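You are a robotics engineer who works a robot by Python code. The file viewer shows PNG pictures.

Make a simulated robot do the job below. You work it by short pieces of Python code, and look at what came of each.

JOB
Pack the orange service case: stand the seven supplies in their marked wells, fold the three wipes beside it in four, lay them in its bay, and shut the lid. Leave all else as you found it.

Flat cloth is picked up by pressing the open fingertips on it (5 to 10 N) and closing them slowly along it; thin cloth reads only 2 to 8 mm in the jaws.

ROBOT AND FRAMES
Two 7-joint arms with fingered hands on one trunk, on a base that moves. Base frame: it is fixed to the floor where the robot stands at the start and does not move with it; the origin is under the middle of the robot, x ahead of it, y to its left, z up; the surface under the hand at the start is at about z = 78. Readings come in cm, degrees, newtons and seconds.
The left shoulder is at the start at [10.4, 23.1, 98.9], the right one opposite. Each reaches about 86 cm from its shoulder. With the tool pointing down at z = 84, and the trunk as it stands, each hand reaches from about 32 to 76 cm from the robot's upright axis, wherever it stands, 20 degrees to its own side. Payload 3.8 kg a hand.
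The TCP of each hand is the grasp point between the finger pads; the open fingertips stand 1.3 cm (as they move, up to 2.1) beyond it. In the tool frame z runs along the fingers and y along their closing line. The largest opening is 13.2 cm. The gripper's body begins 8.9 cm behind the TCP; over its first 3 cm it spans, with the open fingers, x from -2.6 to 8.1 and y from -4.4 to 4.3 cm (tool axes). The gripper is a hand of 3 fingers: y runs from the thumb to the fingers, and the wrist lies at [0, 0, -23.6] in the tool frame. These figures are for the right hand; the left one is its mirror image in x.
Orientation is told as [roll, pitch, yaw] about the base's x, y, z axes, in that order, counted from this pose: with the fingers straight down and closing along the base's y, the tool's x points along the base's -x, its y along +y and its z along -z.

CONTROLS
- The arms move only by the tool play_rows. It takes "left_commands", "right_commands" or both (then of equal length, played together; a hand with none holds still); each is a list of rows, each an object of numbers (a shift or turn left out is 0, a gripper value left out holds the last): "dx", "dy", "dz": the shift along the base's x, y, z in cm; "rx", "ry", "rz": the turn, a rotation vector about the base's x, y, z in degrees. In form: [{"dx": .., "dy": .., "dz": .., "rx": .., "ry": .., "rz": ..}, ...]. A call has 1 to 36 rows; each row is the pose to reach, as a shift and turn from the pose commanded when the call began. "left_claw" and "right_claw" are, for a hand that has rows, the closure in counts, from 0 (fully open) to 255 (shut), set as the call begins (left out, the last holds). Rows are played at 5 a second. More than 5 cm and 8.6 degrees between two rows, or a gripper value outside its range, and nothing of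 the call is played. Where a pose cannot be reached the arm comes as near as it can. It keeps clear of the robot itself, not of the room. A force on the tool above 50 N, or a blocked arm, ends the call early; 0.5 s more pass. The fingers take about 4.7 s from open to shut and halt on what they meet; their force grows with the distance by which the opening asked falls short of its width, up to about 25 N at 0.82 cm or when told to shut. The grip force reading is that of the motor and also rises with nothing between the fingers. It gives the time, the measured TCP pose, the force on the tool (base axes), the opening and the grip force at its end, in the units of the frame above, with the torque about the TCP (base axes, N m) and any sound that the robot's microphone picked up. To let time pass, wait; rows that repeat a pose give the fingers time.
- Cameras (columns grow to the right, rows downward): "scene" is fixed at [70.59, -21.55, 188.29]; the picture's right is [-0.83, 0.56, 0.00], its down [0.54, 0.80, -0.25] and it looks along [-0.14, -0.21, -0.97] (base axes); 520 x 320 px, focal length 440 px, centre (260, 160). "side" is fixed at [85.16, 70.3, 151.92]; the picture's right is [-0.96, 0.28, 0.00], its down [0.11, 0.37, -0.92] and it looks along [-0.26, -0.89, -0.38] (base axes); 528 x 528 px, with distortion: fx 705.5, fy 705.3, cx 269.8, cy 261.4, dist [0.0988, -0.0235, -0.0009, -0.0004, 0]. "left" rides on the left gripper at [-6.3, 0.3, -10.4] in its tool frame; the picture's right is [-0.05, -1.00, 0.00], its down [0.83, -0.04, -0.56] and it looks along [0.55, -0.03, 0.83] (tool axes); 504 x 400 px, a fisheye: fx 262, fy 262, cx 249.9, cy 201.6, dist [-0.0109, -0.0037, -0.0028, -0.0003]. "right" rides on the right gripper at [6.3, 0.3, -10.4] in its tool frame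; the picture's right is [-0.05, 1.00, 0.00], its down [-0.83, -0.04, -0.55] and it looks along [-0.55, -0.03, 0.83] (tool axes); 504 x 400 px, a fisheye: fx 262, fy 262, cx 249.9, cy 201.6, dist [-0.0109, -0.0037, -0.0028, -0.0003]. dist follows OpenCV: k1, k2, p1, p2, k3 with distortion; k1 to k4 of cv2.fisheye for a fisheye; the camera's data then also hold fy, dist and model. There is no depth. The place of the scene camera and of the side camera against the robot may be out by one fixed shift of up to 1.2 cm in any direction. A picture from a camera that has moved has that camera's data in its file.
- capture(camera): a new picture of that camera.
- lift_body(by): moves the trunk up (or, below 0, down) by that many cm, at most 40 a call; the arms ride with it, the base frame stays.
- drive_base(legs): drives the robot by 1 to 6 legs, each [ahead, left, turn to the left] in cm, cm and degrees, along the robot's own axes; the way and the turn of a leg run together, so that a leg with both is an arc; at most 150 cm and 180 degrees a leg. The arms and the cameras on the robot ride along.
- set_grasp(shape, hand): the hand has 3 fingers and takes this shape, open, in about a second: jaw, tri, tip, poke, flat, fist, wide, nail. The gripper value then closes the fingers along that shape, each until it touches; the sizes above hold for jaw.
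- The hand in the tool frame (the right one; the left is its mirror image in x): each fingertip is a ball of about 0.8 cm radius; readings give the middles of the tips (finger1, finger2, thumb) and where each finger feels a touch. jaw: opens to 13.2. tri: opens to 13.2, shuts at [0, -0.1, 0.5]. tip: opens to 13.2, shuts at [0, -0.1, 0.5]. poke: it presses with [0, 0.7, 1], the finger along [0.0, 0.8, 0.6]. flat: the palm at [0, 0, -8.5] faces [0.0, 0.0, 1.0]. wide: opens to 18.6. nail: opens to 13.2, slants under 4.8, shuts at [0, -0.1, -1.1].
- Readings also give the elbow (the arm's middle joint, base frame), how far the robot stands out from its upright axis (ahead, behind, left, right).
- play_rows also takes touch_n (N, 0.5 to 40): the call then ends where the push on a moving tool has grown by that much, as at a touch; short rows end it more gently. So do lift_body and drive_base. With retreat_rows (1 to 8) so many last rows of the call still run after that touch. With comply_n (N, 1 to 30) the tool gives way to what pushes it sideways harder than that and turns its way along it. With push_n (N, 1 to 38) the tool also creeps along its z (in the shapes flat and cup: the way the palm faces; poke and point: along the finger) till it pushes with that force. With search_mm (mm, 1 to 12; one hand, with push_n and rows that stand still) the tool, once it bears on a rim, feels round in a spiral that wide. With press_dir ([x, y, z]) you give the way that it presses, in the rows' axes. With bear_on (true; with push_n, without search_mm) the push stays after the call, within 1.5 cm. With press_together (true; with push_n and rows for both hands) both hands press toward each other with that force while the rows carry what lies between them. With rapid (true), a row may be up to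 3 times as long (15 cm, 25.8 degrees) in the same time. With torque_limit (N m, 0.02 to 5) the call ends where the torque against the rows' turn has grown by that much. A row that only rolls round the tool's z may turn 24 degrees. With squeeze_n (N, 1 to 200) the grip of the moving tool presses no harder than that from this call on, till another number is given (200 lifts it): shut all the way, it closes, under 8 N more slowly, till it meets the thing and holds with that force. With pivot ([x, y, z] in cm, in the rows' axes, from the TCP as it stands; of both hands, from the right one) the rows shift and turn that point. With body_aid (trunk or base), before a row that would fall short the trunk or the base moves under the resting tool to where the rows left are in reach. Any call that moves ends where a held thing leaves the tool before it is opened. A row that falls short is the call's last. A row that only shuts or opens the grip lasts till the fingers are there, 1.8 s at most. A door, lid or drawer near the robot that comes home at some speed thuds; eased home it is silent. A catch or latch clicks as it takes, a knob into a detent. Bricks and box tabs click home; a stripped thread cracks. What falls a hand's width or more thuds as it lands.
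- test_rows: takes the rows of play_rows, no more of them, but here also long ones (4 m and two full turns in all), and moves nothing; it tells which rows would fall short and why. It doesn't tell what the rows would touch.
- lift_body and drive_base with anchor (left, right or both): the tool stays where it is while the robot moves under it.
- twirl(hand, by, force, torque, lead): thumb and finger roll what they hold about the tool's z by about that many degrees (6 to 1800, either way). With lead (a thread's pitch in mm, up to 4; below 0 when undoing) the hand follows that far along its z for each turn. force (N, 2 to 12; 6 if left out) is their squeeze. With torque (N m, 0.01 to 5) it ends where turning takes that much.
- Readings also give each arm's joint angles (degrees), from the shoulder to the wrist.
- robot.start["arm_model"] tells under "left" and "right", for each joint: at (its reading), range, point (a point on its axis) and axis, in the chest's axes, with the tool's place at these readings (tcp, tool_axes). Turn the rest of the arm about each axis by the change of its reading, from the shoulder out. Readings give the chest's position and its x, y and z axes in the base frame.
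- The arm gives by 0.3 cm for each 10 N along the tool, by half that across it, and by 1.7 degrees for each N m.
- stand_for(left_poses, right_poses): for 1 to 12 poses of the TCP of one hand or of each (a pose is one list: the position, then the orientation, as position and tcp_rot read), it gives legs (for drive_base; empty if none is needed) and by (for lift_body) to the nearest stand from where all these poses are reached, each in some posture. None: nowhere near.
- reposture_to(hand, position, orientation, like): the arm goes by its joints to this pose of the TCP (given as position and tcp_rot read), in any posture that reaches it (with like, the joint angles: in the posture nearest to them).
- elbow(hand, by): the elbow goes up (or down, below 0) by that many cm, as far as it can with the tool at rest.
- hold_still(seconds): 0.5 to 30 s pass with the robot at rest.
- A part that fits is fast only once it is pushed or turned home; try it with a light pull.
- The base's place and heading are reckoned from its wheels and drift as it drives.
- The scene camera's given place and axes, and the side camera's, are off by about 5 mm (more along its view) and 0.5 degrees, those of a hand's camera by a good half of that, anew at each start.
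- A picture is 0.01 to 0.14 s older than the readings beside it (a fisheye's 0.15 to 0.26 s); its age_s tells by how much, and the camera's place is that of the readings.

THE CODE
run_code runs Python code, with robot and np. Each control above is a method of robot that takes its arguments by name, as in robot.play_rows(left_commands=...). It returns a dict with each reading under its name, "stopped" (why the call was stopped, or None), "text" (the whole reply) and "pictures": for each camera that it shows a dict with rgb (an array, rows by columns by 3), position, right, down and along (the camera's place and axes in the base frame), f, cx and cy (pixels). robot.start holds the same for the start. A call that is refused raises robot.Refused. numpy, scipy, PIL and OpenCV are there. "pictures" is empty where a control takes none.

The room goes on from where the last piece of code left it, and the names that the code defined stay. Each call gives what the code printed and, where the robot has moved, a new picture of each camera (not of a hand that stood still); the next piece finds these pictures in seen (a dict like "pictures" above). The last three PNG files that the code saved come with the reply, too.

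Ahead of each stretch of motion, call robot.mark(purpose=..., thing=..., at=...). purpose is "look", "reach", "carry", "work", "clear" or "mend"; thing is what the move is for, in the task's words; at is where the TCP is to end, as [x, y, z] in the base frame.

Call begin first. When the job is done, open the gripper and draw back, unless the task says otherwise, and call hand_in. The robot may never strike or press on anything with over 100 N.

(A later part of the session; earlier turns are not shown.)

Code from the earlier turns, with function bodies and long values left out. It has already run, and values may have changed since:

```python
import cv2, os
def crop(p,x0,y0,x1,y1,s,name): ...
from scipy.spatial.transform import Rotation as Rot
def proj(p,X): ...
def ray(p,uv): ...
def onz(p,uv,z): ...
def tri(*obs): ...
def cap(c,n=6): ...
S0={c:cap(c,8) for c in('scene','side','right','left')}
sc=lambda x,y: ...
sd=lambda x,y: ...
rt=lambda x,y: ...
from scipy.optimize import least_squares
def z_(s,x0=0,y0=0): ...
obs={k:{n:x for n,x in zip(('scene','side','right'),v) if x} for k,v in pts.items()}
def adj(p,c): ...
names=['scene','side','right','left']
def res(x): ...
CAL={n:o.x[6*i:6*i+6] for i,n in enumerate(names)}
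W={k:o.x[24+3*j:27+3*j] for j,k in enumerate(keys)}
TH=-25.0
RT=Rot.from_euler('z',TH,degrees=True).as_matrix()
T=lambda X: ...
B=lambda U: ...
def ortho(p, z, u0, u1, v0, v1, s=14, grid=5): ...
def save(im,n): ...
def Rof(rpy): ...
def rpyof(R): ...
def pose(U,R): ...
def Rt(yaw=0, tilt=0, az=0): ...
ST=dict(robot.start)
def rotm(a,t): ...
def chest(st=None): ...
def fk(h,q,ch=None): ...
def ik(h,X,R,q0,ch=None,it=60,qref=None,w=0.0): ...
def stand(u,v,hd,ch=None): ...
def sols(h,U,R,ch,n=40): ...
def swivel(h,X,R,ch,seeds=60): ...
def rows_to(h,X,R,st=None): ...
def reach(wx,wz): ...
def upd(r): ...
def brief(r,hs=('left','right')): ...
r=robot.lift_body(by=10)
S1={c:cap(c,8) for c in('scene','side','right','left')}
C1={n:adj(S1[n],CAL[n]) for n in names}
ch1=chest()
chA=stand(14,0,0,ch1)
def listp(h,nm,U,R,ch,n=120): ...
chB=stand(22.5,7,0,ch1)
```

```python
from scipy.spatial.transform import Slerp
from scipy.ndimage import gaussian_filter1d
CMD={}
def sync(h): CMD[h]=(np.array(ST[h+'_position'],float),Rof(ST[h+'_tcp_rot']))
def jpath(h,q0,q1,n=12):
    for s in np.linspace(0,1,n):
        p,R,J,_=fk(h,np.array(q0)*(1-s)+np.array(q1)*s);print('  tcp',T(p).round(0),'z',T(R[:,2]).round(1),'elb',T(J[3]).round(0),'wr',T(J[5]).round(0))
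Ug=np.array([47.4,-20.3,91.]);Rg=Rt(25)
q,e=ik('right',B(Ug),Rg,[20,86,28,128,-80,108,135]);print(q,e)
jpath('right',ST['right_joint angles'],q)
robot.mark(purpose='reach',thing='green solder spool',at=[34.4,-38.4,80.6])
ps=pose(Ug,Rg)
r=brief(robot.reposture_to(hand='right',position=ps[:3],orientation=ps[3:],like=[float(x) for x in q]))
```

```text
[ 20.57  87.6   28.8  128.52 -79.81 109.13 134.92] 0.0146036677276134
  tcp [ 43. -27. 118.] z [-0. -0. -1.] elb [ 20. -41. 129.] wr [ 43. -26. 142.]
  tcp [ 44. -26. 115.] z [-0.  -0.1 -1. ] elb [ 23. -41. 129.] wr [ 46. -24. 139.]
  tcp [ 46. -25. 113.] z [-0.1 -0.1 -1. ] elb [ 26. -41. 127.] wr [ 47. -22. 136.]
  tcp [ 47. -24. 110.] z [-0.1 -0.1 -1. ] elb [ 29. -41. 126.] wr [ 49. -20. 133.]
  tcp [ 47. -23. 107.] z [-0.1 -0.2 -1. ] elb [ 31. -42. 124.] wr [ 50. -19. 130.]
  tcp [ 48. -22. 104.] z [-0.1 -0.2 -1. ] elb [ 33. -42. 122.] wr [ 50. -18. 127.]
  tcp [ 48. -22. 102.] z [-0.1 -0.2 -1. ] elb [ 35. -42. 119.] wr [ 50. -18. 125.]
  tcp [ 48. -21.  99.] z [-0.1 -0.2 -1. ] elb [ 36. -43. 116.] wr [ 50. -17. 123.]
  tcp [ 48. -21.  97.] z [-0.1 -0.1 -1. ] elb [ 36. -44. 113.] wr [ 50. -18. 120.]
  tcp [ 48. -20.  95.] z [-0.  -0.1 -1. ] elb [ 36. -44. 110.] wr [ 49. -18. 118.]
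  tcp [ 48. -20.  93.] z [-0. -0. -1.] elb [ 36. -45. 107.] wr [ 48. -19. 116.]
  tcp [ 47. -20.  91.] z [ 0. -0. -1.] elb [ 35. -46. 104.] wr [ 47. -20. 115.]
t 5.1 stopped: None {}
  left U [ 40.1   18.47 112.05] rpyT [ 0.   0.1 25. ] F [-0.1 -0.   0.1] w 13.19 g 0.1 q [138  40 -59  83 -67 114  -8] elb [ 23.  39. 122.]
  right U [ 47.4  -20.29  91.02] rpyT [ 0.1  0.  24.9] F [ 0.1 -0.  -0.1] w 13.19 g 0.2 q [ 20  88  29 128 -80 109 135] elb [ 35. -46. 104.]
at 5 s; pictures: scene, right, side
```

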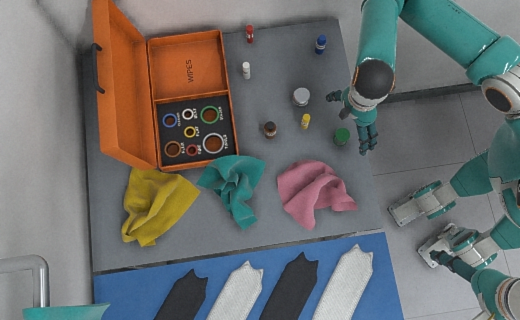

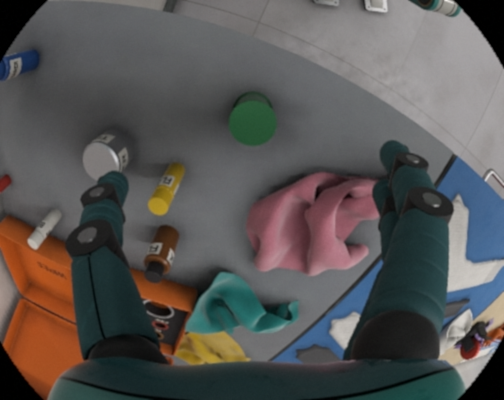

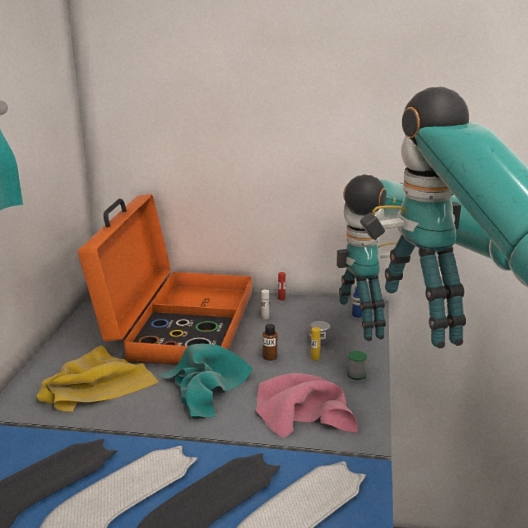

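```python
S2={c:cap(c,6) for c in('scene','side','right')}
def tool(h,st=None):
    st=st or ST;return np.array(st[h+'_position'],float),Rof(st[h+'_tcp_rot'])
def tips(h,st=None):
    st=st or ST;p,R=tool(h,st);return p+np.array(st[h+'_fingertips'])@R.T
def circ(c,r,n=48,ax=None):
    a=np.linspace(0,2*np.pi,n)
    if ax is None: e1,e2=np.array([1.,0,0]),np.array([0,1.,0])
    else:
        ax=np.array(ax)/np.linalg.norm(ax);e1=np.cross(ax,[.3,.5,.81]);e1/=np.linalg.norm(e1);e2=np.cross(ax,e1)
    return np.array(c)+r*(np.outer(np.cos(a),e1)+np.outer(np.sin(a),e2))
def ball(p,c,r=.8): return circ(c,r,ax=np.array(c)-p['position'])
def view(p,box,s,curves=(),name='a.png',col=(255,255,0),gamma=1.0):
    x0,y0,x1,y1=box;im=cv2.resize(np.ascontiguousarray(p['rgb'][y0:y1,x0:x1]),None,fx=s,fy=s,interpolation=cv2.INTER_CUBIC)
    if gamma!=1: im=(255*(im/255.)**gamma).astype(np.uint8)
    for c in curves:
        uv=(proj(p,c)-[x0,y0]+.5)*s-.5
        if len(uv)==1: cv2.circle(im,tuple(np.round(uv[0]).astype(int).tolist()),3,col,1)
        else: cv2.polylines(im,[np.round(uv*8).astype(np.int32)],False,col,1,cv2.LINE_AA,3)
    if name: save(im,name)
    return im
p=S2['right']
cv_=[ball(p,t) for t in tips('right')]+[circ(W['green'],1.85),circ(W['tin'],2.1),circ(W['yel'],.85),circ(W['flux'],.9),circ(W['white'],.85)]
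view(p,(0,60,460,300),3,cv_,'a.png',gamma=.8)
cv2_=lambda c:[ball(c,t) for h in('left','right') for t in tips(h)]
c=adj(S2['side'],CAL['side']);view(c,(300,230,480,390),6,cv2_(c),'b.png')
c=adj(S2['scene'],CAL['scene']);view(c,(300,70,440,280),5,cv2_(c),'c.png')
```

```text
at 5 s; pictures: a.png, b.png, c.png
```

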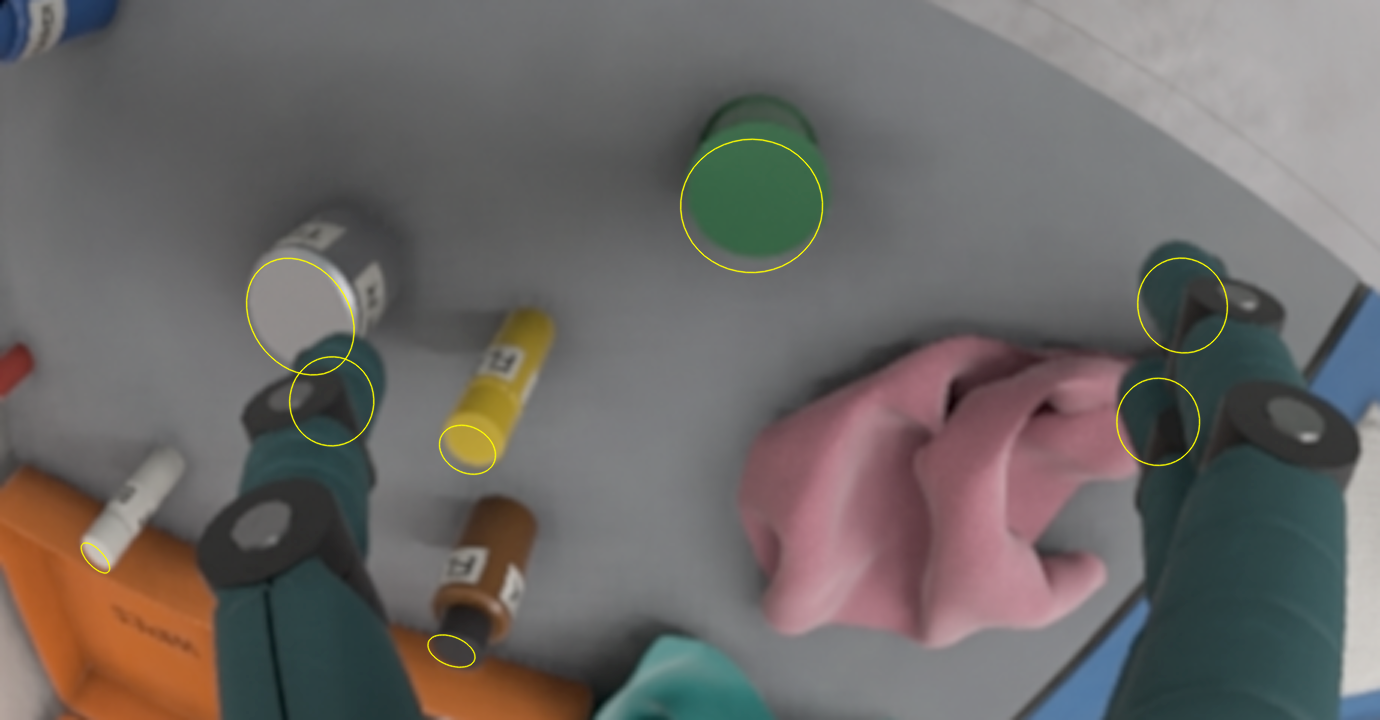

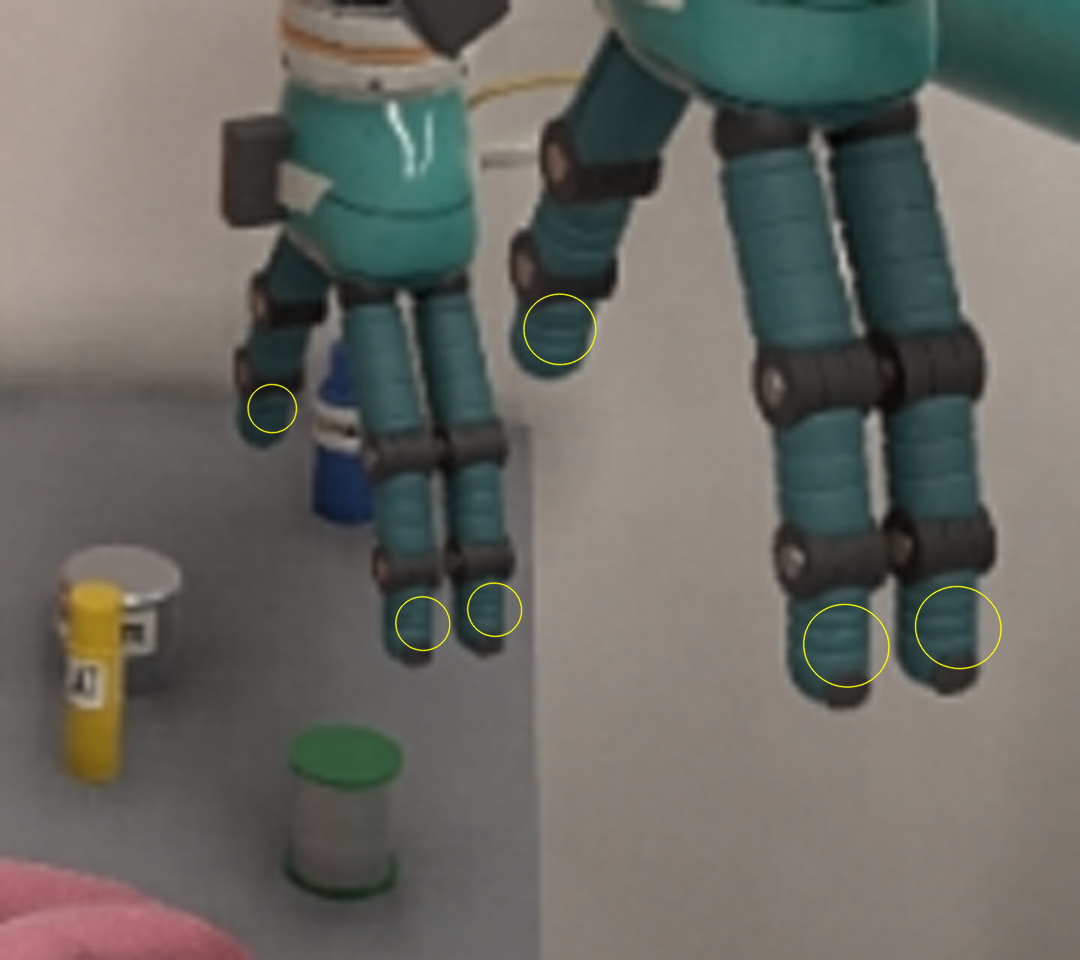

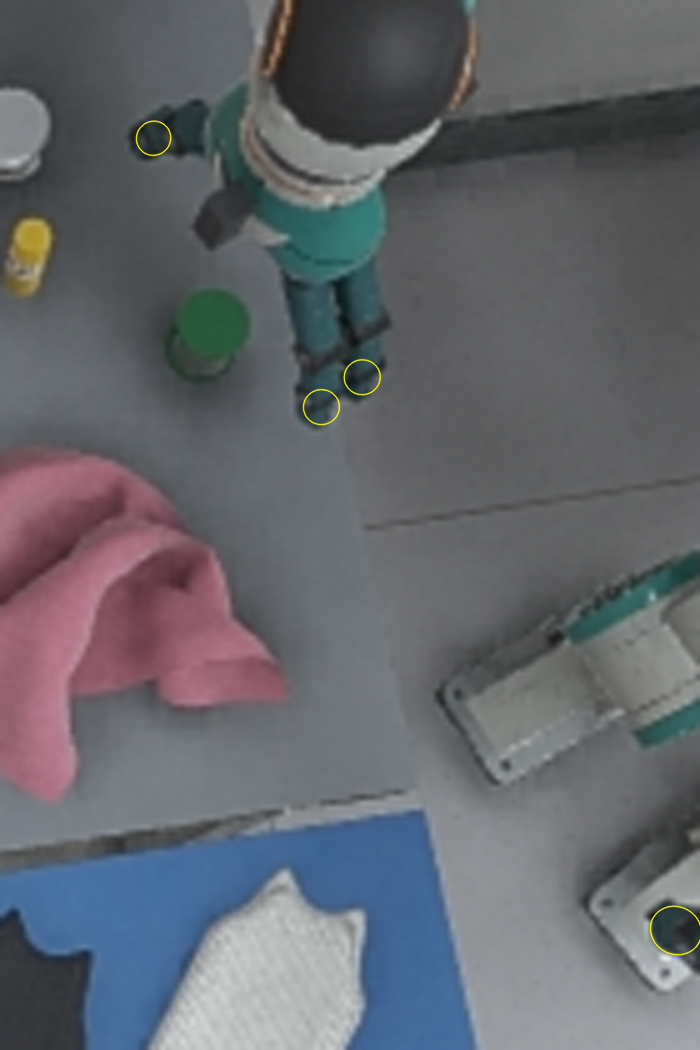

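```python
from scipy.ndimage import map_coordinates, gaussian_filter
def edges(p,c,r,dr=.35,n=60,ang=None,ax=None,sign=None,sm=.6):
    # radial edge search round a level circle; returns pixel points and strengths
    im=gaussian_filter(p['rgb'].astype(float),(sm,sm,0));a=np.linspace(0,2*np.pi,n,endpoint=False) if ang is None else np.radians(np.linspace(*ang,n))
    rs=np.linspace(r-dr,r+dr,41);out=[];w=[]
    for t in a:
        d=B([np.cos(t),np.sin(t),0]);uv=proj(p,np.array(c)+np.outer(rs,d))
        v=np.stack([map_coordinates(im[...,k],[uv[:,1],uv[:,0]],order=1) for k in range(3)],1)
        g=np.gradient(v,axis=0);g=np.linalg.norm(g,axis=1) if sign is None else g@np.array(sign,float)
        g=gaussian_filter1d(g,2);i=np.argmax(g)
        if 0<i<40: out.append(uv[i]);w.append(g[i])
    return np.array(out),np.array(w)
def fitcirc(p,c,r,dr=.35,it=3,**k):
    c=np.array(c,float)
    for i in range(it):
        uv,w=edges(p,c,r,dr,**k);X=np.array([onz(p,x,c[2]) for x in uv])[:,:2]
        o=least_squares(lambda x:np.linalg.norm(X-x[:2],axis=1)-x[2],[c[0],c[1],r],loss='cauchy',f_scale=.03)
        c[:2]=o.x[:2];r=o.x[2];dr=max(dr*.7,.2)
    return c,r,float(np.median(np.abs(o.fun)))
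S0['tool']={h:tool(h,robot.start) for h in('left','right')}
o3=z_(3,0,60)
PIC={'scene':S1['scene'],'side':S1['side'],'r0':S0['right'],'r1':S1['right'],'r2':S2['right'],'l0':S0['left'],'l1':S1['left']}
OB={}
for k in obs:
    OB[k]={{'right':'r0','left':'l0'}.get(n,n):uv for n,uv in obs[k].items()}
for k,r_,sg in[('green',1.85,[1,-1,1]),('tin',2.05,[-1,-1,-1])]:
    for n in('r0','r1','r2','scene'):
        p=PIC[n];c0=W[k] if n!='scene' else onz(p,obs[k]['scene'],W[k][2])
        if n=='r2': c0=onz(p,o3(759,189) if k=='green' else o3(303,303),W[k][2])
        c,r,e=fitcirc(p,c0,r_,.5,sign=sg);print(k,n,T(c),round(r,3),round(e,3),proj(p,c))
        if k=='green':OB[k][n]=proj(p,c)[0]
OB['yel']['r2']=o3(471,442);OB['flux']['r2']=o3(454,648);OB['white']['r2']=o3(96,553);OB['tin']['r2']=o3(303,305)
crop(S1['right'],80,20,400,330,4,'a.png');crop(S1['left'],300,0,504,240,5,'b.png')
```

```text
green r0 [ 46.83 -20.53  81.66] 1.819 0.022 [[277.67 132.02]]
green r1 [ 46.8  -20.37  81.66] 1.644 0.055 [[272.46 115.87]]
green r2 [ 46.89 -20.29  81.66] 1.88 0.022 [[252.28 122.94]]
green scene [ 46.98 -20.53  81.66] 1.713 0.039 [[342.78 133.96]]
tin r0 [ 54.99 -32.75  81.08] 2.077 0.026 [[184.07 149.95]]
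tin r1 [ 54.8  -32.77  81.08] 2.016 0.039 [[195.34 130.02]]
tin r2 [ 55.31 -32.54  81.08] 2.133 0.031 [[ 99.78 162.95]]
tin scene [ 55.36 -32.98  81.08] 2.074 0.056 [[301.48  94.58]]
at 5 s; pictures: a.png, b.png
```

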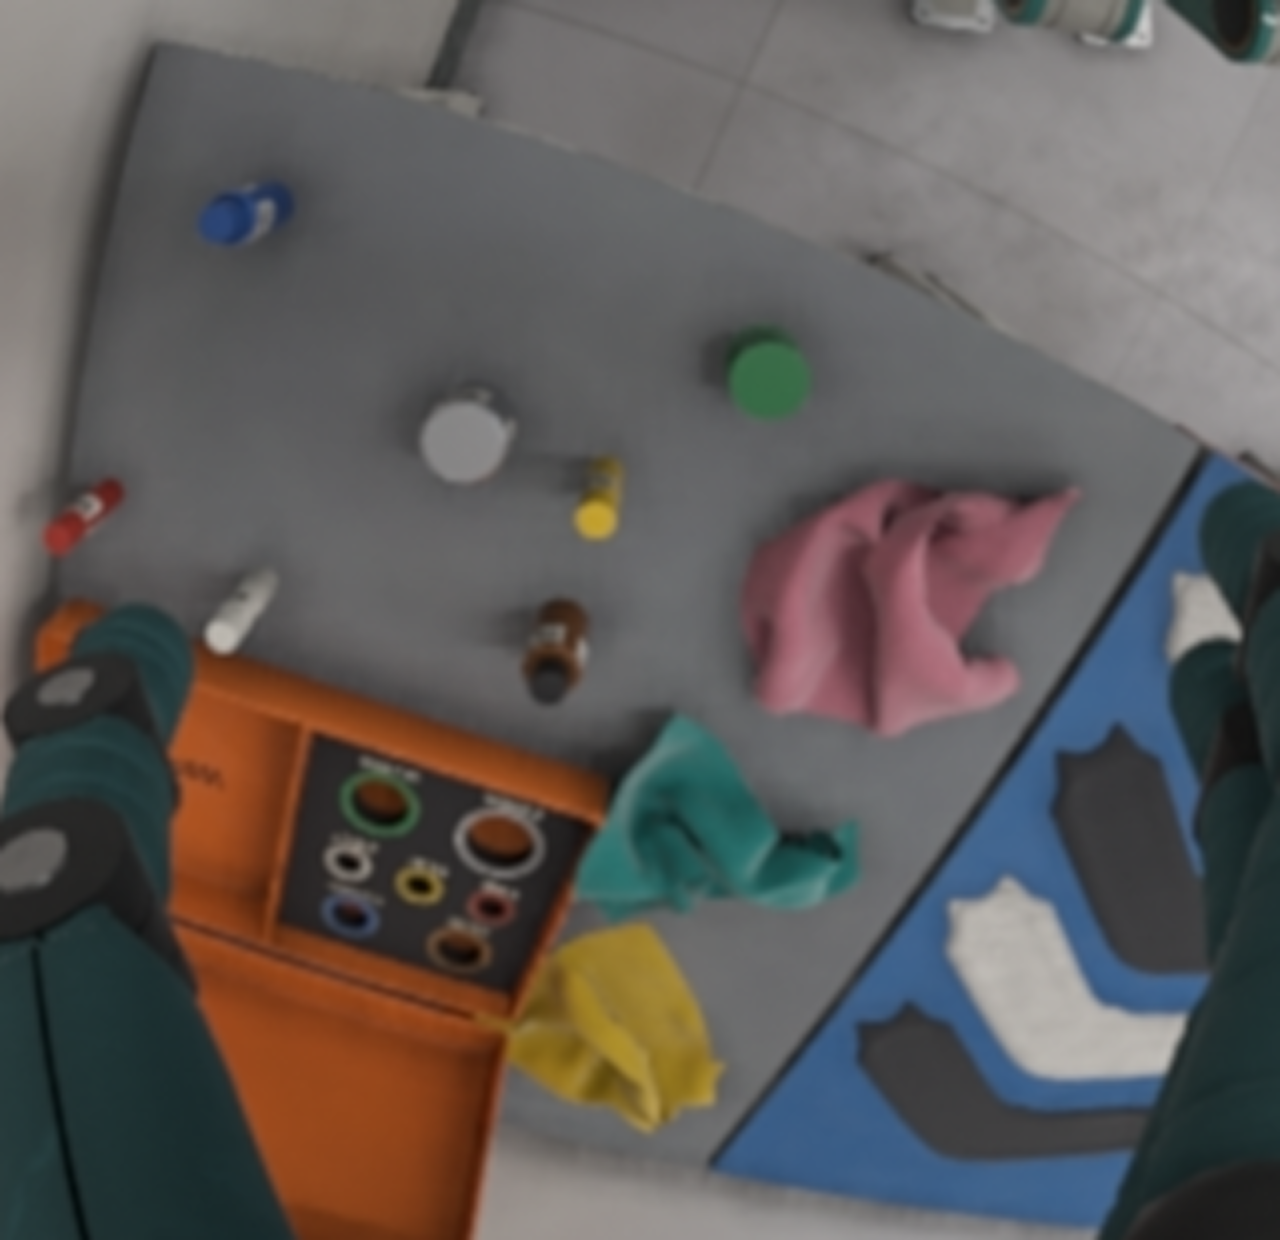

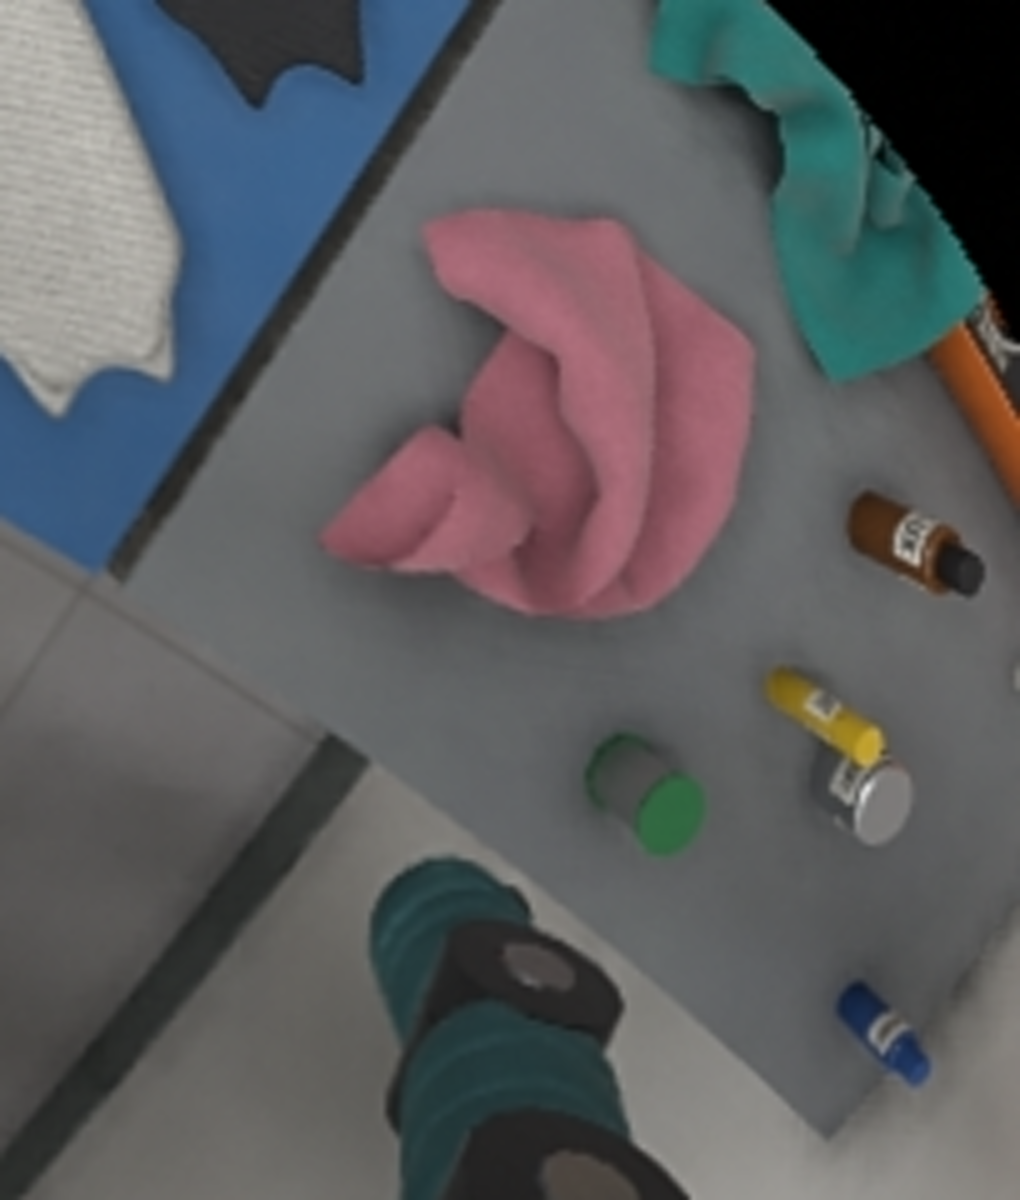

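```python
a4=z_(4,80,20);b5=z_(5,300,0)
for k,xy in dict(green=(769,378),tin=(463,441),yel=(596,519),flux=(547,685),white=(221,637),red=(58,541),blue=(219,224),wg=(380,802),wt=(500,840),ww=(349,861),wy=(420,885),wr=(490,906),wb=(352,914),wbr=(459,947),tabcorner=(157,44),pinkc=(1082,489),yelc=(645,924),s3=(1117,724),s4=(1057,752)).items(): OB[k]['r1']=a4(*xy)
for k,xy in dict(green=(670,813),tin=(885,801),yel=(870,746),flux=(967,577),pinkc=(318,542),tabcorner=(829,1138),tFL=(122,587),s2=(61,418),s1=(171,380),s4=(259,107),s3=(361,84)).items(): OB[k]['l1']=b5(*xy)
OB['tealc']={'scene':sc(743,648),'side':sd(697,567),'r1':a4(679,713),'l1':b5(838,381),'r0':rt(631,619)}
MNT={'right':np.zeros(6),'left':np.zeros(6)}
POSE={'r0':('right',)+tool('right',robot.start),'l0':('left',)+tool('left',robot.start),'r2':('right',)+tool('right'),'l1':('left',)+tool('left'),'r1':('right',np.array([27.8,-42.17,118.2]),Rof([.2,.5,.1]))}
def hadj(p,Rtool,m,e=np.zeros(6)):
    return adj(p,np.r_[Rtool@m[:3]+e[:3],Rtool@m[3:]+e[3:]])
TIPOBS=[('r2',tips('right')[i],o3(*xy)) for i,xy in enumerate([(1184,289),(1160,404),(342,380)])]
s6=z_(6,300,230);c5=z_(5,300,70)
FT=[('side',tips('right')[0],s6(484,622)),('side',tips('right')[1],s6(410,633)),('side',tips('right')[2],s6(262,418)),('side',tips('left')[2],s6(551,338)),('side',tips('left')[0],s6(829,660)),('side',tips('left')[1],s6(938,645)),('scene',tips('right')[2],c5(147,141)),('scene',tips('right')[1],c5(316,410)),('scene',tips('right')[0],c5(364,381))]
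keys=list(OB);pn=list(POSE)
def cams(x):
    C={'scene':adj(PIC['scene'],x[:6]),'side':adj(PIC['side'],x[6:12])};m={'right':x[12:18],'left':x[18:24]}
    for i,n in enumerate(pn): C[n]=hadj(PIC[n],POSE[n][2],m[POSE[n][0]],x[24+6*i:30+6*i])
    return C
n0=24+6*len(pn)
def res(x):
    C=cams(x);X=x[n0:].reshape(-1,3)
    r=list(x[:n0]/np.r_[[1,1,1,.5,.5,.5]*2,[.25,.25,.25,.3,.3,.3]*2,[.2,.2,.2,.2,.2,.2]*len(pn)])
    for j,k in enumerate(keys):
        for n,uv in OB[k].items(): r+=list((proj(C[n],X[j])[0]-uv)/.5)
    for n,Xt,uv in TIPOBS: r+=list((proj(hadj(PIC[n],POSE[n][2],x[12:18]),Xt)[0]-uv)/3)
    for n,Xt,uv in FT: r+=list((proj(C[n],Xt)[0]-uv)/2)
    return np.array(r)
X0=np.array([tri(*[(PIC[n],uv) for n,uv in OB[k].items()])[0] for k in keys])
o=least_squares(res,np.r_[np.zeros(n0),X0.ravel()],loss='soft_l1')
print(o.x[:n0].reshape(-1,6));C=cams(o.x);CAL['scene']=o.x[:6];CAL['side']=o.x[6:12];MNT={'right':o.x[12:18],'left':o.x[18:24]}
W={k:o.x[n0+3*j:n0+3+3*j] for j,k in enumerate(keys)}
for k in keys: print(k,T(W[k]),{n:round(float(np.linalg.norm(proj(C[n],W[k])[0]-uv)),1) for n,uv in OB[k].items()})
print(T(onz(hadj(PIC['r2'],POSE['r2'][2],MNT['right']),OB['green']['r2'],W['green'][2])))
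```

```text
[[-0.81 -0.03 -0.8   0.08 -0.24  0.34]
 [ 0.08  0.83 -0.02  0.49  0.23 -0.3 ]
 [-0.1  -0.1  -0.25  0.03 -0.43  0.12]
 [ 0.25 -0.09  0.05  0.    0.32 -0.05]
 [-0.02  0.07  0.18  0.06 -0.06 -0.01]
 [-0.14 -0.02 -0.02  0.03  0.05  0.09]
 [ 0.03 -0.07 -0.15 -0.04  0.09 -0.06]
 [ 0.   -0.04 -0.01 -0.04  0.05 -0.07]
 [ 0.04  0.03  0.12  0.   -0.16  0.01]]
red [ 66.28 -52.09  84.21] {'scene': 0.6, 'side': 0.1, 'r0': 0.6, 'r1': 0.3}
blue [ 47.96 -46.22  84.51] {'scene': 0.5, 'side': 0.5, 'r0': 0.3, 'r1': 0.2}
white [ 68.7  -41.7   84.31] {'scene': 0.1, 'side': 0.0, 'r2': 0.2, 'r1': 0.3}
tin [ 55.46 -32.62  81.23] {'scene': 0.4, 'side': 0.7, 'r0': 0.2, 'r2': 0.6, 'r1': 0.3, 'l1': 0.8}
yel [ 55.83 -25.5   84.38] {'scene': 0.2, 'side': 0.2, 'r0': 0.4, 'r2': 0.3, 'r1': 0.2, 'l1': 0.2}
flux [ 65.   -24.76  84.56] {'scene': 0.5, 'side': 0.4, 'r0': 1.0, 'r2': 0.4, 'r1': 0.0, 'l1': 0.3}
green [ 47.2  -20.37  81.88] {'scene': 0.5, 'side': 0.3, 'r0': 0.7, 'l0': 0.2, 'r1': 0.1, 'r2': 0.2, 'l1': 0.5}
wg [ 79.8  -31.41  79.74] {'scene': 0.2, 'side': 0.3, 'r0': 0.1, 'r1': 0.1}
wb [ 90.21 -31.39  79.72] {'scene': 0.2, 'side': 0.2, 'r0': 0.4, 'r1': 0.2}
ww [ 85.43 -32.39  79.79] {'scene': 0.1, 'side': 0.1, 'r0': 0.3, 'r1': 0.1}
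wy [ 85.43 -27.54  79.74] {'scene': 0.3, 'side': 0.1, 'r0': 0.4, 'r1': 0.4}
wbr [ 90.22 -23.65  79.76] {'scene': 0.2, 'side': 0.3, 'r0': 0.0, 'r1': 0.3}
wr [ 85.35 -22.68  79.87] {'scene': 0.6, 'side': 0.3, 'r0': 0.1, 'r1': 0.2}
wt [ 79.75 -23.66  79.86] {'scene': 0.5, 'side': 0.6, 'r0': 0.2, 'r1': 0.3}
caseFR [ 73.88 -53.94  82.13] {'scene': 0.1, 'side': 0.5, 'r0': 0.5}
caseBL [ 93.27 -17.87  82.46] {'scene': 0.1, 'side': 0.1}
caseBR [ 93.61 -54.16  81.6 ] {'scene': 0.5, 'side': 0.4}
tabcorner [ 41.   -55.19  77.73] {'scene': 0.2, 'r0': 0.1, 'l0': 0.2, 'r1': 0.2, 'l1': 0.3}
pinkc [46.57 -1.64 77.89] {'scene': 0.2, 'side': 0.3, 'r0': 0.8, 'l0': 0.5, 'r1': 0.5, 'l1': 0.7}
yelc [ 84.81 -11.88  77.72] {'scene': 0.5, 'side': 0.3, 'r0': 0.8, 'r1': 1.0}
lidL [101.25 -18.75 100.81] {'scene': 0.2, 'side': 0.2}
lidL2 [ 97.7  -18.94 101.17] {'scene': 0.6, 'side': 0.6}
h1 [100.13 -31.39 101.42] {'scene': 0.1, 'side': 0.1}
h2 [ 99.92 -41.37 101.51] {'scene': 0.3, 'side': 0.3}
s1 [48.24  6.62 78.13] {'scene': 0.4, 'l0': 0.1, 'l1': 0.1}
s2 [44.92  9.18 78.02] {'scene': 0.5, 'l0': 0.3, 'l1': 0.3}
s3 [61.64  6.62 78.04] {'scene': 0.5, 'l0': 0.2, 'r1': 15.4, 'l1': 0.2}
s4 [58.42  9.2  78.26] {'scene': 0.4, 'l0': 0.2, 'r1': 17.3, 'l1': 0.1}
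tFL [40.96  3.83 77.68] {'scene': 0.5, 'l0': 0.0, 'l1': 0.4}
tBL [113.     4.57  76.83] {'scene': 0.4, 'r0': 1.1}
tealc [ 67.31 -16.73  79.25] {'scene': 0.4, 'side': 0.5, 'r1': 0.1, 'l1': 1.3, 'r0': 0.4}
[ 47.19 -20.29  81.88]
at 5 s; pictures: none, as the robot has not moved
```

```python
def curve(p0,R0_,wps,rad=3.):
    # wps: [(U table coords, R or None)], rounded corners; returns dense positions, rotations
    Ps=[p0]+[B(w[0]) for w in wps];Rs=[R0_]
    for w in wps: Rs.append(Rs[-1] if w[1] is None else w[1])
    L=[max(np.linalg.norm(Ps[i+1]-Ps[i]),np.degrees(Rot.from_matrix(Rs[i+1]@Rs[i].T).magnitude())*.5,1e-3) for i in range(len(wps))]
    s=np.r_[0,np.cumsum(L)];ss=np.linspace(0,s[-1],400)
    X=np.stack([np.interp(ss,s,np.array(Ps)[:,k]) for k in range(3)],1)
    k=int(min(rad/(s[-1]/399),190))
    if k>1 and len(wps)>1:
        Xp=np.r_[2*X[0]-X[k:0:-1],X,2*X[-1]-X[-2:-k-2:-1]];ker=np.ones(2*k+1)/(2*k+1)
        X=np.stack([np.convolve(Xp[:,j],ker,'valid') for j in range(3)],1)
    return X,Slerp(s,Rot.from_matrix(Rs))(ss),s[-1]
def prof(n,e=.3):
    t=(np.arange(n)+.5)/n;v=np.minimum(1,np.minimum(t,1-t)/e+.12);return np.cumsum(v)/v.sum()
def mkrows(h,X,Rs):
    p0,R0_=CMD[h];rv=(Rs*Rot.from_matrix(R0_).inv()).as_rotvec(degrees=True)
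    return [dict(zip(('dx','dy','dz','rx','ry','rz'),[round(float(x),3) for x in np.r_[a-p0,b]])) for a,b in zip(X,rv)]
def plan(hw,step=3.2,n=None,rad=2.5,hold=0,e=.3):
    cs={h:curve(*CMD[h],w,rad) for h,w in hw.items()}
    if n is None: n=int(max(2,np.ceil(max(c[2] for c in cs.values())/step*1.3)))
    n=min(n,36-hold);idx=np.round(prof(n,e)*399).astype(int);idx=np.r_[idx,[399]*hold].astype(int)
    return {h:(c[0][idx],c[1][idx]) for h,c in cs.items()}
def claw(w): return int(np.clip(round(255*(1-w/13.2)),0,255))
def test(pl):
    r=robot.test_rows(**{h+'_commands':mkrows(h,*v) for h,v in pl.items()});ok='fall short' not in r['text']
    if not ok: print(r['text'][:900])
    return ok
def play(pl,w=None,check=True,**kw):
    if check and not test(pl): raise RuntimeError('not played')
    a={h+'_commands':mkrows(h,*v) for h,v in pl.items()}
    for h,x in (w or {}).items(): a[h+'_claw']=claw(x)
    r=robot.play_rows(**a,**kw);brief(r,list(pl));global LAST;LAST=r
    for h,v in pl.items():
        if r['stopped'] or any(k in kw for k in('push_n','comply_n')) or np.linalg.norm(v[0][-1]-ST[h+'_position'])>.8: sync(h)
        else: CMD[h]=(v[0][-1].copy(),v[1][-1].as_matrix())
    return r
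def go(h,wps,w=None,step=3.2,n=None,rad=2.5,hold=0,**kw):
    return play(plan({h:wps},step,n,rad,hold),None if w is None else {h:w},**kw)
def grip(h,w,n=1,**kw):
    hs=[h] if isinstance(h,str) else h
    return play({h:(np.array([CMD[h][0]]*n),Rot.from_matrix([CMD[h][1]]*n)) for h in hs},{h:w for h in hs},check=False,**kw)
def here(h): return T(CMD[h][0])
def held(h):
    t=np.array(ST[h+'_fingertips']);A=2*(t[1:,:2]-t[0,:2]);b=(t[1:,:2]**2).sum(1)-(t[0,:2]**2).sum();c=np.linalg.solve(A,b)
    return c,np.linalg.norm(t[0,:2]-c)-.8,t
def hcap(h,n=6):
    p=cap(h,n);q=hadj(p,tool(h)[1],MNT[h]);q['raw']=p;q['tool']=tool(h);return q
def fcap(c,n=6): return adj(cap(c,n),CAL[c])
sync('left');sync('right')
go('right',[([47.2,-20.3,81.3],Rt(25))],w=6.0,n=12)
r=grip('right',0,n=2,squeeze_n=10);print(r['text']);print(held('right'))
```

```text
t 7.7 stopped: None {}
  right U [ 47.19 -20.35  81.25] rpyT [-0.3  0.1 24.9] F [-0.1 -0.  -0.1] w 5.99 g 0.1 q [  9  89  18 131 -92  91 133] elb [ 33. -47. 105.]
t 10.0 stopped: None {}
  right U [ 47.22 -20.35  81.28] rpyT [-0.3  0.  24.9] F [ 0.2 -0.2 -0.1] w 2.32 g 7.8 q [  9  89  18 131 -92  91 133] elb [ 33. -47. 105.]
time: 10.0
left_position: [44.16, -0.19, 112.07]
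left_tcp_rot: [0.0, 0.1, 0.0]
left_ft_force: [0.2, 0.2, 0.3]
left_mean force: [0.15, 0.18, 0.16]
left_wrist_torque: [-0.04, 0.03, 0.0]
left_width: 13.19
left_grip_force: 0.0
left_shape: jaw
left_fingertips: [[-1.21, 7.43, 0.5], [1.24, 7.4, 0.48], [-0.06, -7.45, 0.44]]
left_joint angles: [138.1, 39.8, -59.1, 82.5, -67.3, 114.6, -7.8]
left_elbow: [37.9, 25.79, 122.3]
right_position: [34.19, -38.4, 81.28]
right_tcp_rot: [-0.3, 0.0, -0.1]
right_ft_force: [0.1, -0.3, -0.1]
right_mean force: [-0.07, -0.05, -0.01]
right_wrist_torque: [0.02, -0.01, -0.01]
right_width: 2.32
right_grip_force: 7.8
right_shape: jaw
right_fingertips: [[1.27, 2.04, 0.66], [-1.16, 1.84, 0.57], [0.04, -2.19, 0.33]]
right_touch: [[0.97, 1.53, 0.62], [-0.79, 1.4, 0.61], [0.0, -1.54, 0.39]]
right_joint angles: [8.7, 89.0, 18.3, 131.0, -92.2, 91.0, 133.1]
right_elbow: [10.43, -56.39, 104.59]
right joints allow a turn about the tool's z of: [40.0, -300.0]
trunk travel left (down, up): [-37.0, 11.2]
robot x, y, heading: [-0.55, 0.18, 0.1]
stands out: [53.0, 28.0, 33.0, 63.0]
chest position: [4.25, -0.03, 106.82]
chest axes: [[0.8881, 0.0, -0.4596], [0.0, 1.0, 0.0], [0.4596, 0.0, 0.8881]]
(array([0.21, 0.05]), np.float64(1.4507836779883927), array([[ 1.27,  2.04,  0.66],
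       [-1.16,  1.84,  0.57],
       [ 0.04, -2.19,  0.33]]))
at 10 s; pictures: scene, right, side
```

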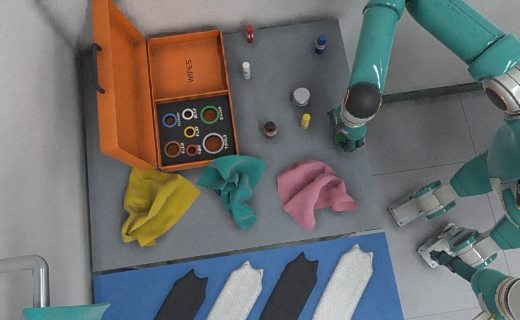

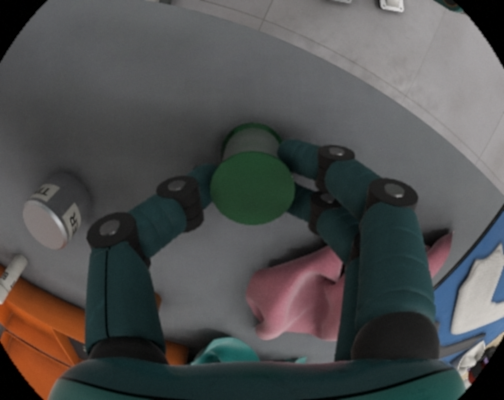

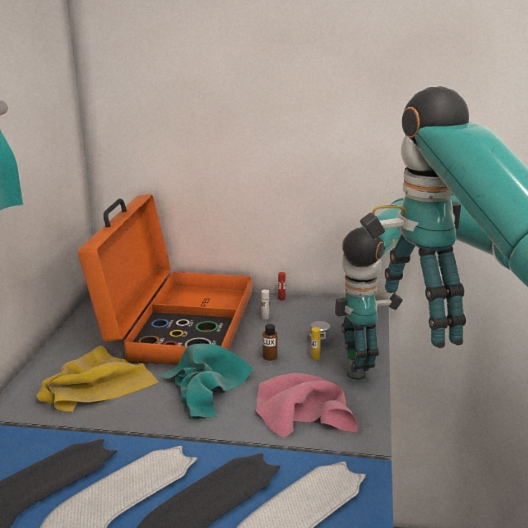

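```python
G0={'right':hcap('right'),'side':fcap('side'),'scene':fcap('scene'),'tips':tips('right')}
crop(G0['side'],310,270,420,390,8,'a.png')
p=G0['right'];Rr=p['tool'][1]
for z in(81.7,81.9,82.1):
    c,r_,e=fitcirc(p,np.r_[onz(p,(253,188),z)],1.85,.3,sign=[1,-1,1]);print(z,(c-p['tool'][0])@Rr,r_,e)
robot.mark(purpose='carry',thing='green solder spool',at=[59.1,-62.2,81.6])
Upre=T(np.array([-.55+55.0,.18-38.4,89.5]));print(Upre)
go('right',[([47.2,-20.3,88],None),(Upre,None)])
print(ST['stands out'],held('right'))
```

```text
81.7 [-0.13  0.03 -0.42] 1.993692634091274 0.020657902832785124
81.9 [-0.01  0.03 -0.62] 1.9554572947220596 0.018280185678064997
82.1 [ 0.11  0.03 -0.82] 1.9143853886275557 0.019691123111435727
[ 65.5  -11.63  89.5 ]
t 12.9 stopped: None {}
  right U [ 65.47 -11.62  89.5 ] rpyT [-0.2  0.2 25. ] F [ 0.1  0.  -0.9] w 2.34 g 10.0 q [-30 142  42  79 -52  70 106] elb [ 42. -28. 122.]
[59.0, 28.0, 33.0, 51.0] (array([0.11, 0.15]), np.float64(1.416198571896283), array([[ 1.27,  2.04,  0.66],
       [-1.29,  1.87,  0.51],
       [-0.03, -2.06,  0.46]]))
at 13 s; pictures: scene, right, side, a.png
```

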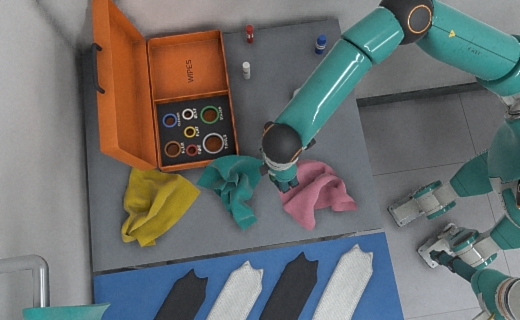

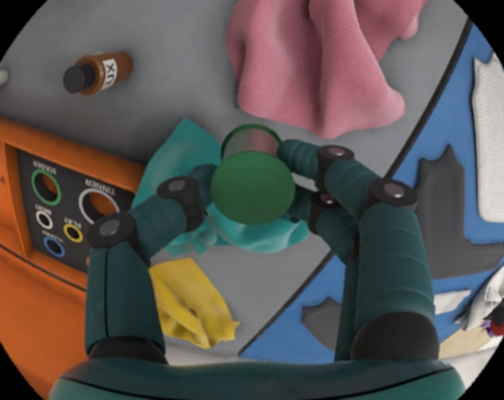

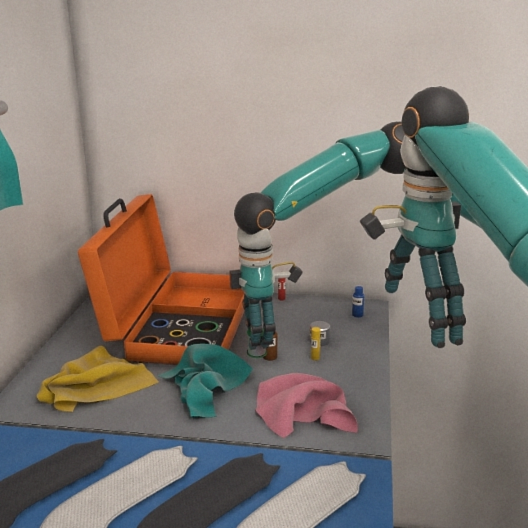

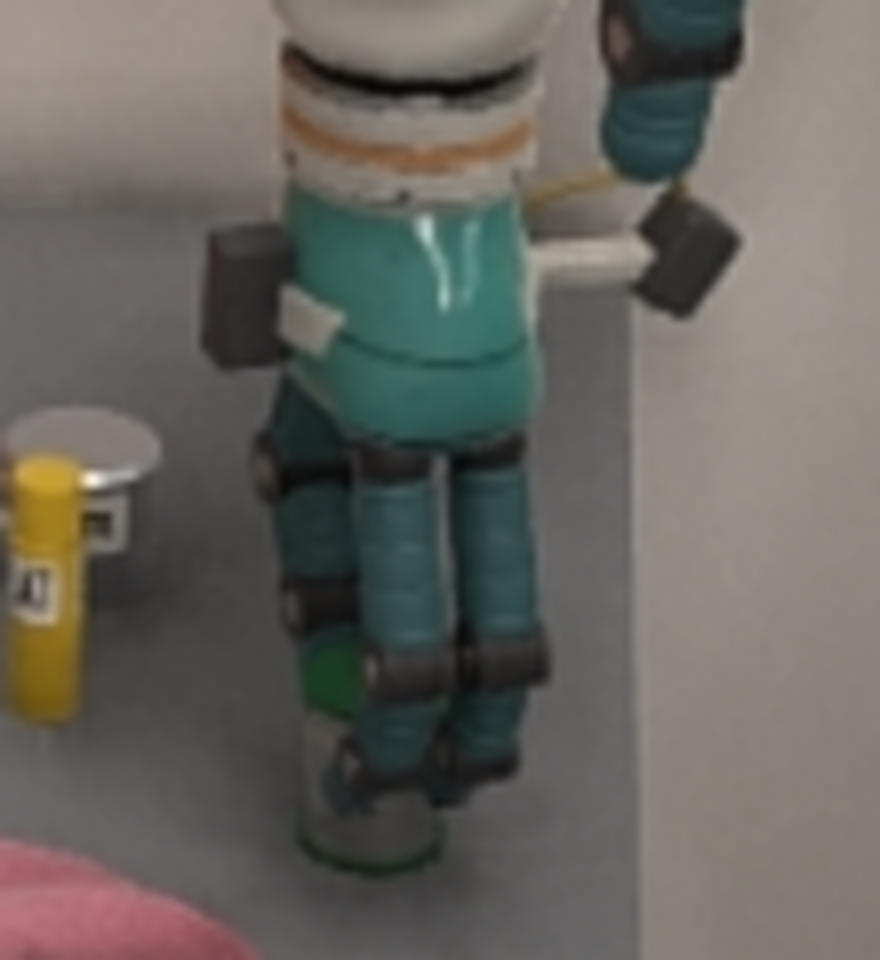

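```python
S3={'right':hcap('right'),'side':fcap('side'),'scene':fcap('scene'),'left':hcap('left')}
def leg_to(u,v,hd):
    x,y,a=ST['robot x, y, heading'];d=B([u,v,0])[:2]-[x,y];th=np.radians(TH+hd-a);m=np.radians(a)+th/2
    k=np.sinc(th/2/np.pi);M=np.array([[np.cos(m),np.sin(m)],[-np.sin(m),np.cos(m)]]);al=M@d/k
    return [float(al[0]),float(al[1]),float(np.degrees(th))]
lg=leg_to(22,7,0);print(lg)
r=brief(robot.drive_base(legs=[lg]));sync('left');sync('right')
xy=ST['robot x, y, heading'];print(xy,T([xy[0],xy[1],0]),ST['chest position'],ST['stands out'])
```

```text
[23.760805524308577, 2.011183566448805, -25.1]
t 18.9 stopped: stopped in leg 1: the robot was blocked (the scanner: something stands in the base's way); the commanded pose is now the measured one {}
  left U [ 58.62  11.25 112.06] rpyT [0.  0.1 7.5] F [ 0.2 -0.2 -0.1] w 13.19 g 0.1 q [138  40 -59  83 -67 114  -8] elb [ 49.  36. 122.]
  right U [ 73.79 -25.13  89.44] rpyT [-0.2  0.1  7.4] F [-0.2  0.4 -0.9] w 2.34 g 10.2 q [-30 142  42  79 -52  70 106] elb [ 47. -34. 122.]
[15.53, -1.18, -17.6] [14.57  5.49  0.  ] [19.85, -2.4, 106.91] [59.0, 28.0, 33.0, 51.0]
at 19 s; pictures: scene, right, left, side
```

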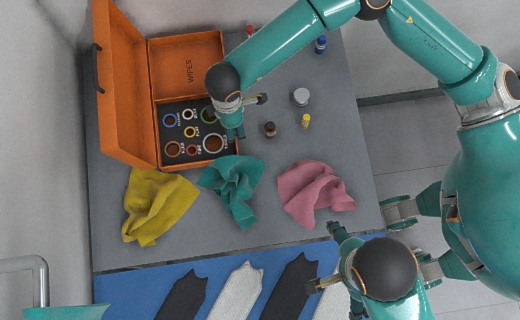

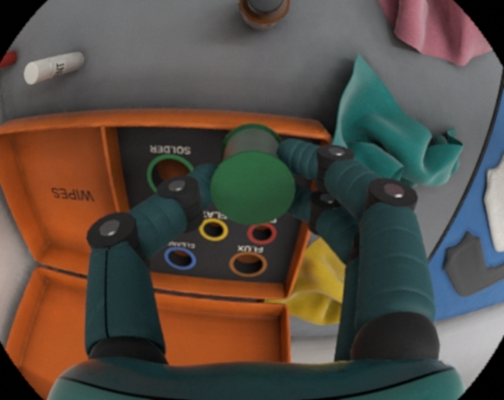

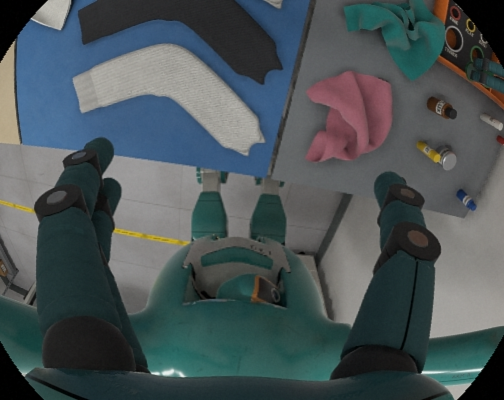

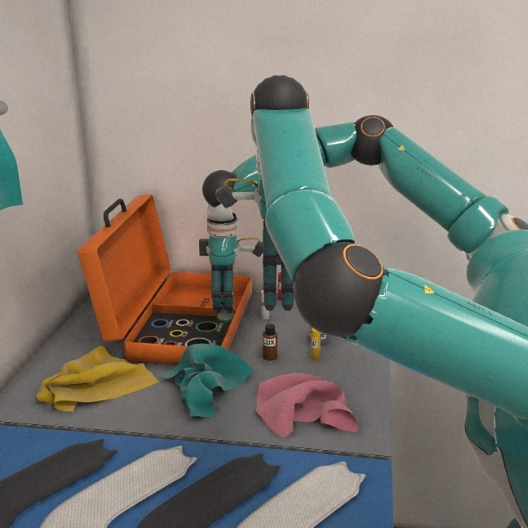

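```python
S4={'right':hcap('right'),'side':fcap('side'),'scene':fcap('scene'),'left':hcap('left')}
RO=dict(wg=2.45,wt=2.7,wb=1.9,wbr=2.15,ww=1.5,wy=1.5,wr=1.5)
cvs=[circ(W[k],RO[k]) for k in RO]+[circ(W['flux'],.9),circ(W['white'],.85),circ(W['red'],.85),W['tealc'][None]]
view(S4['right'],(0,0,400,320),3.3,cvs,'a.png',gamma=.8)
view(S3['right'],(0,40,260,300),4.5,cvs,'b.png',gamma=.8)
view(S4['left'],(230,0,504,230),4.5,cvs+[circ(W['yel'],.85),circ(W['tin'],2.1),circ(W['blue'],.9)]+[W[k][None] for k in('pinkc','s1','s2','s3','s4','tFL','tabcorner')],'c.png',gamma=.8)
```

```text
at 19 s; pictures: a.png, b.png, c.png
```

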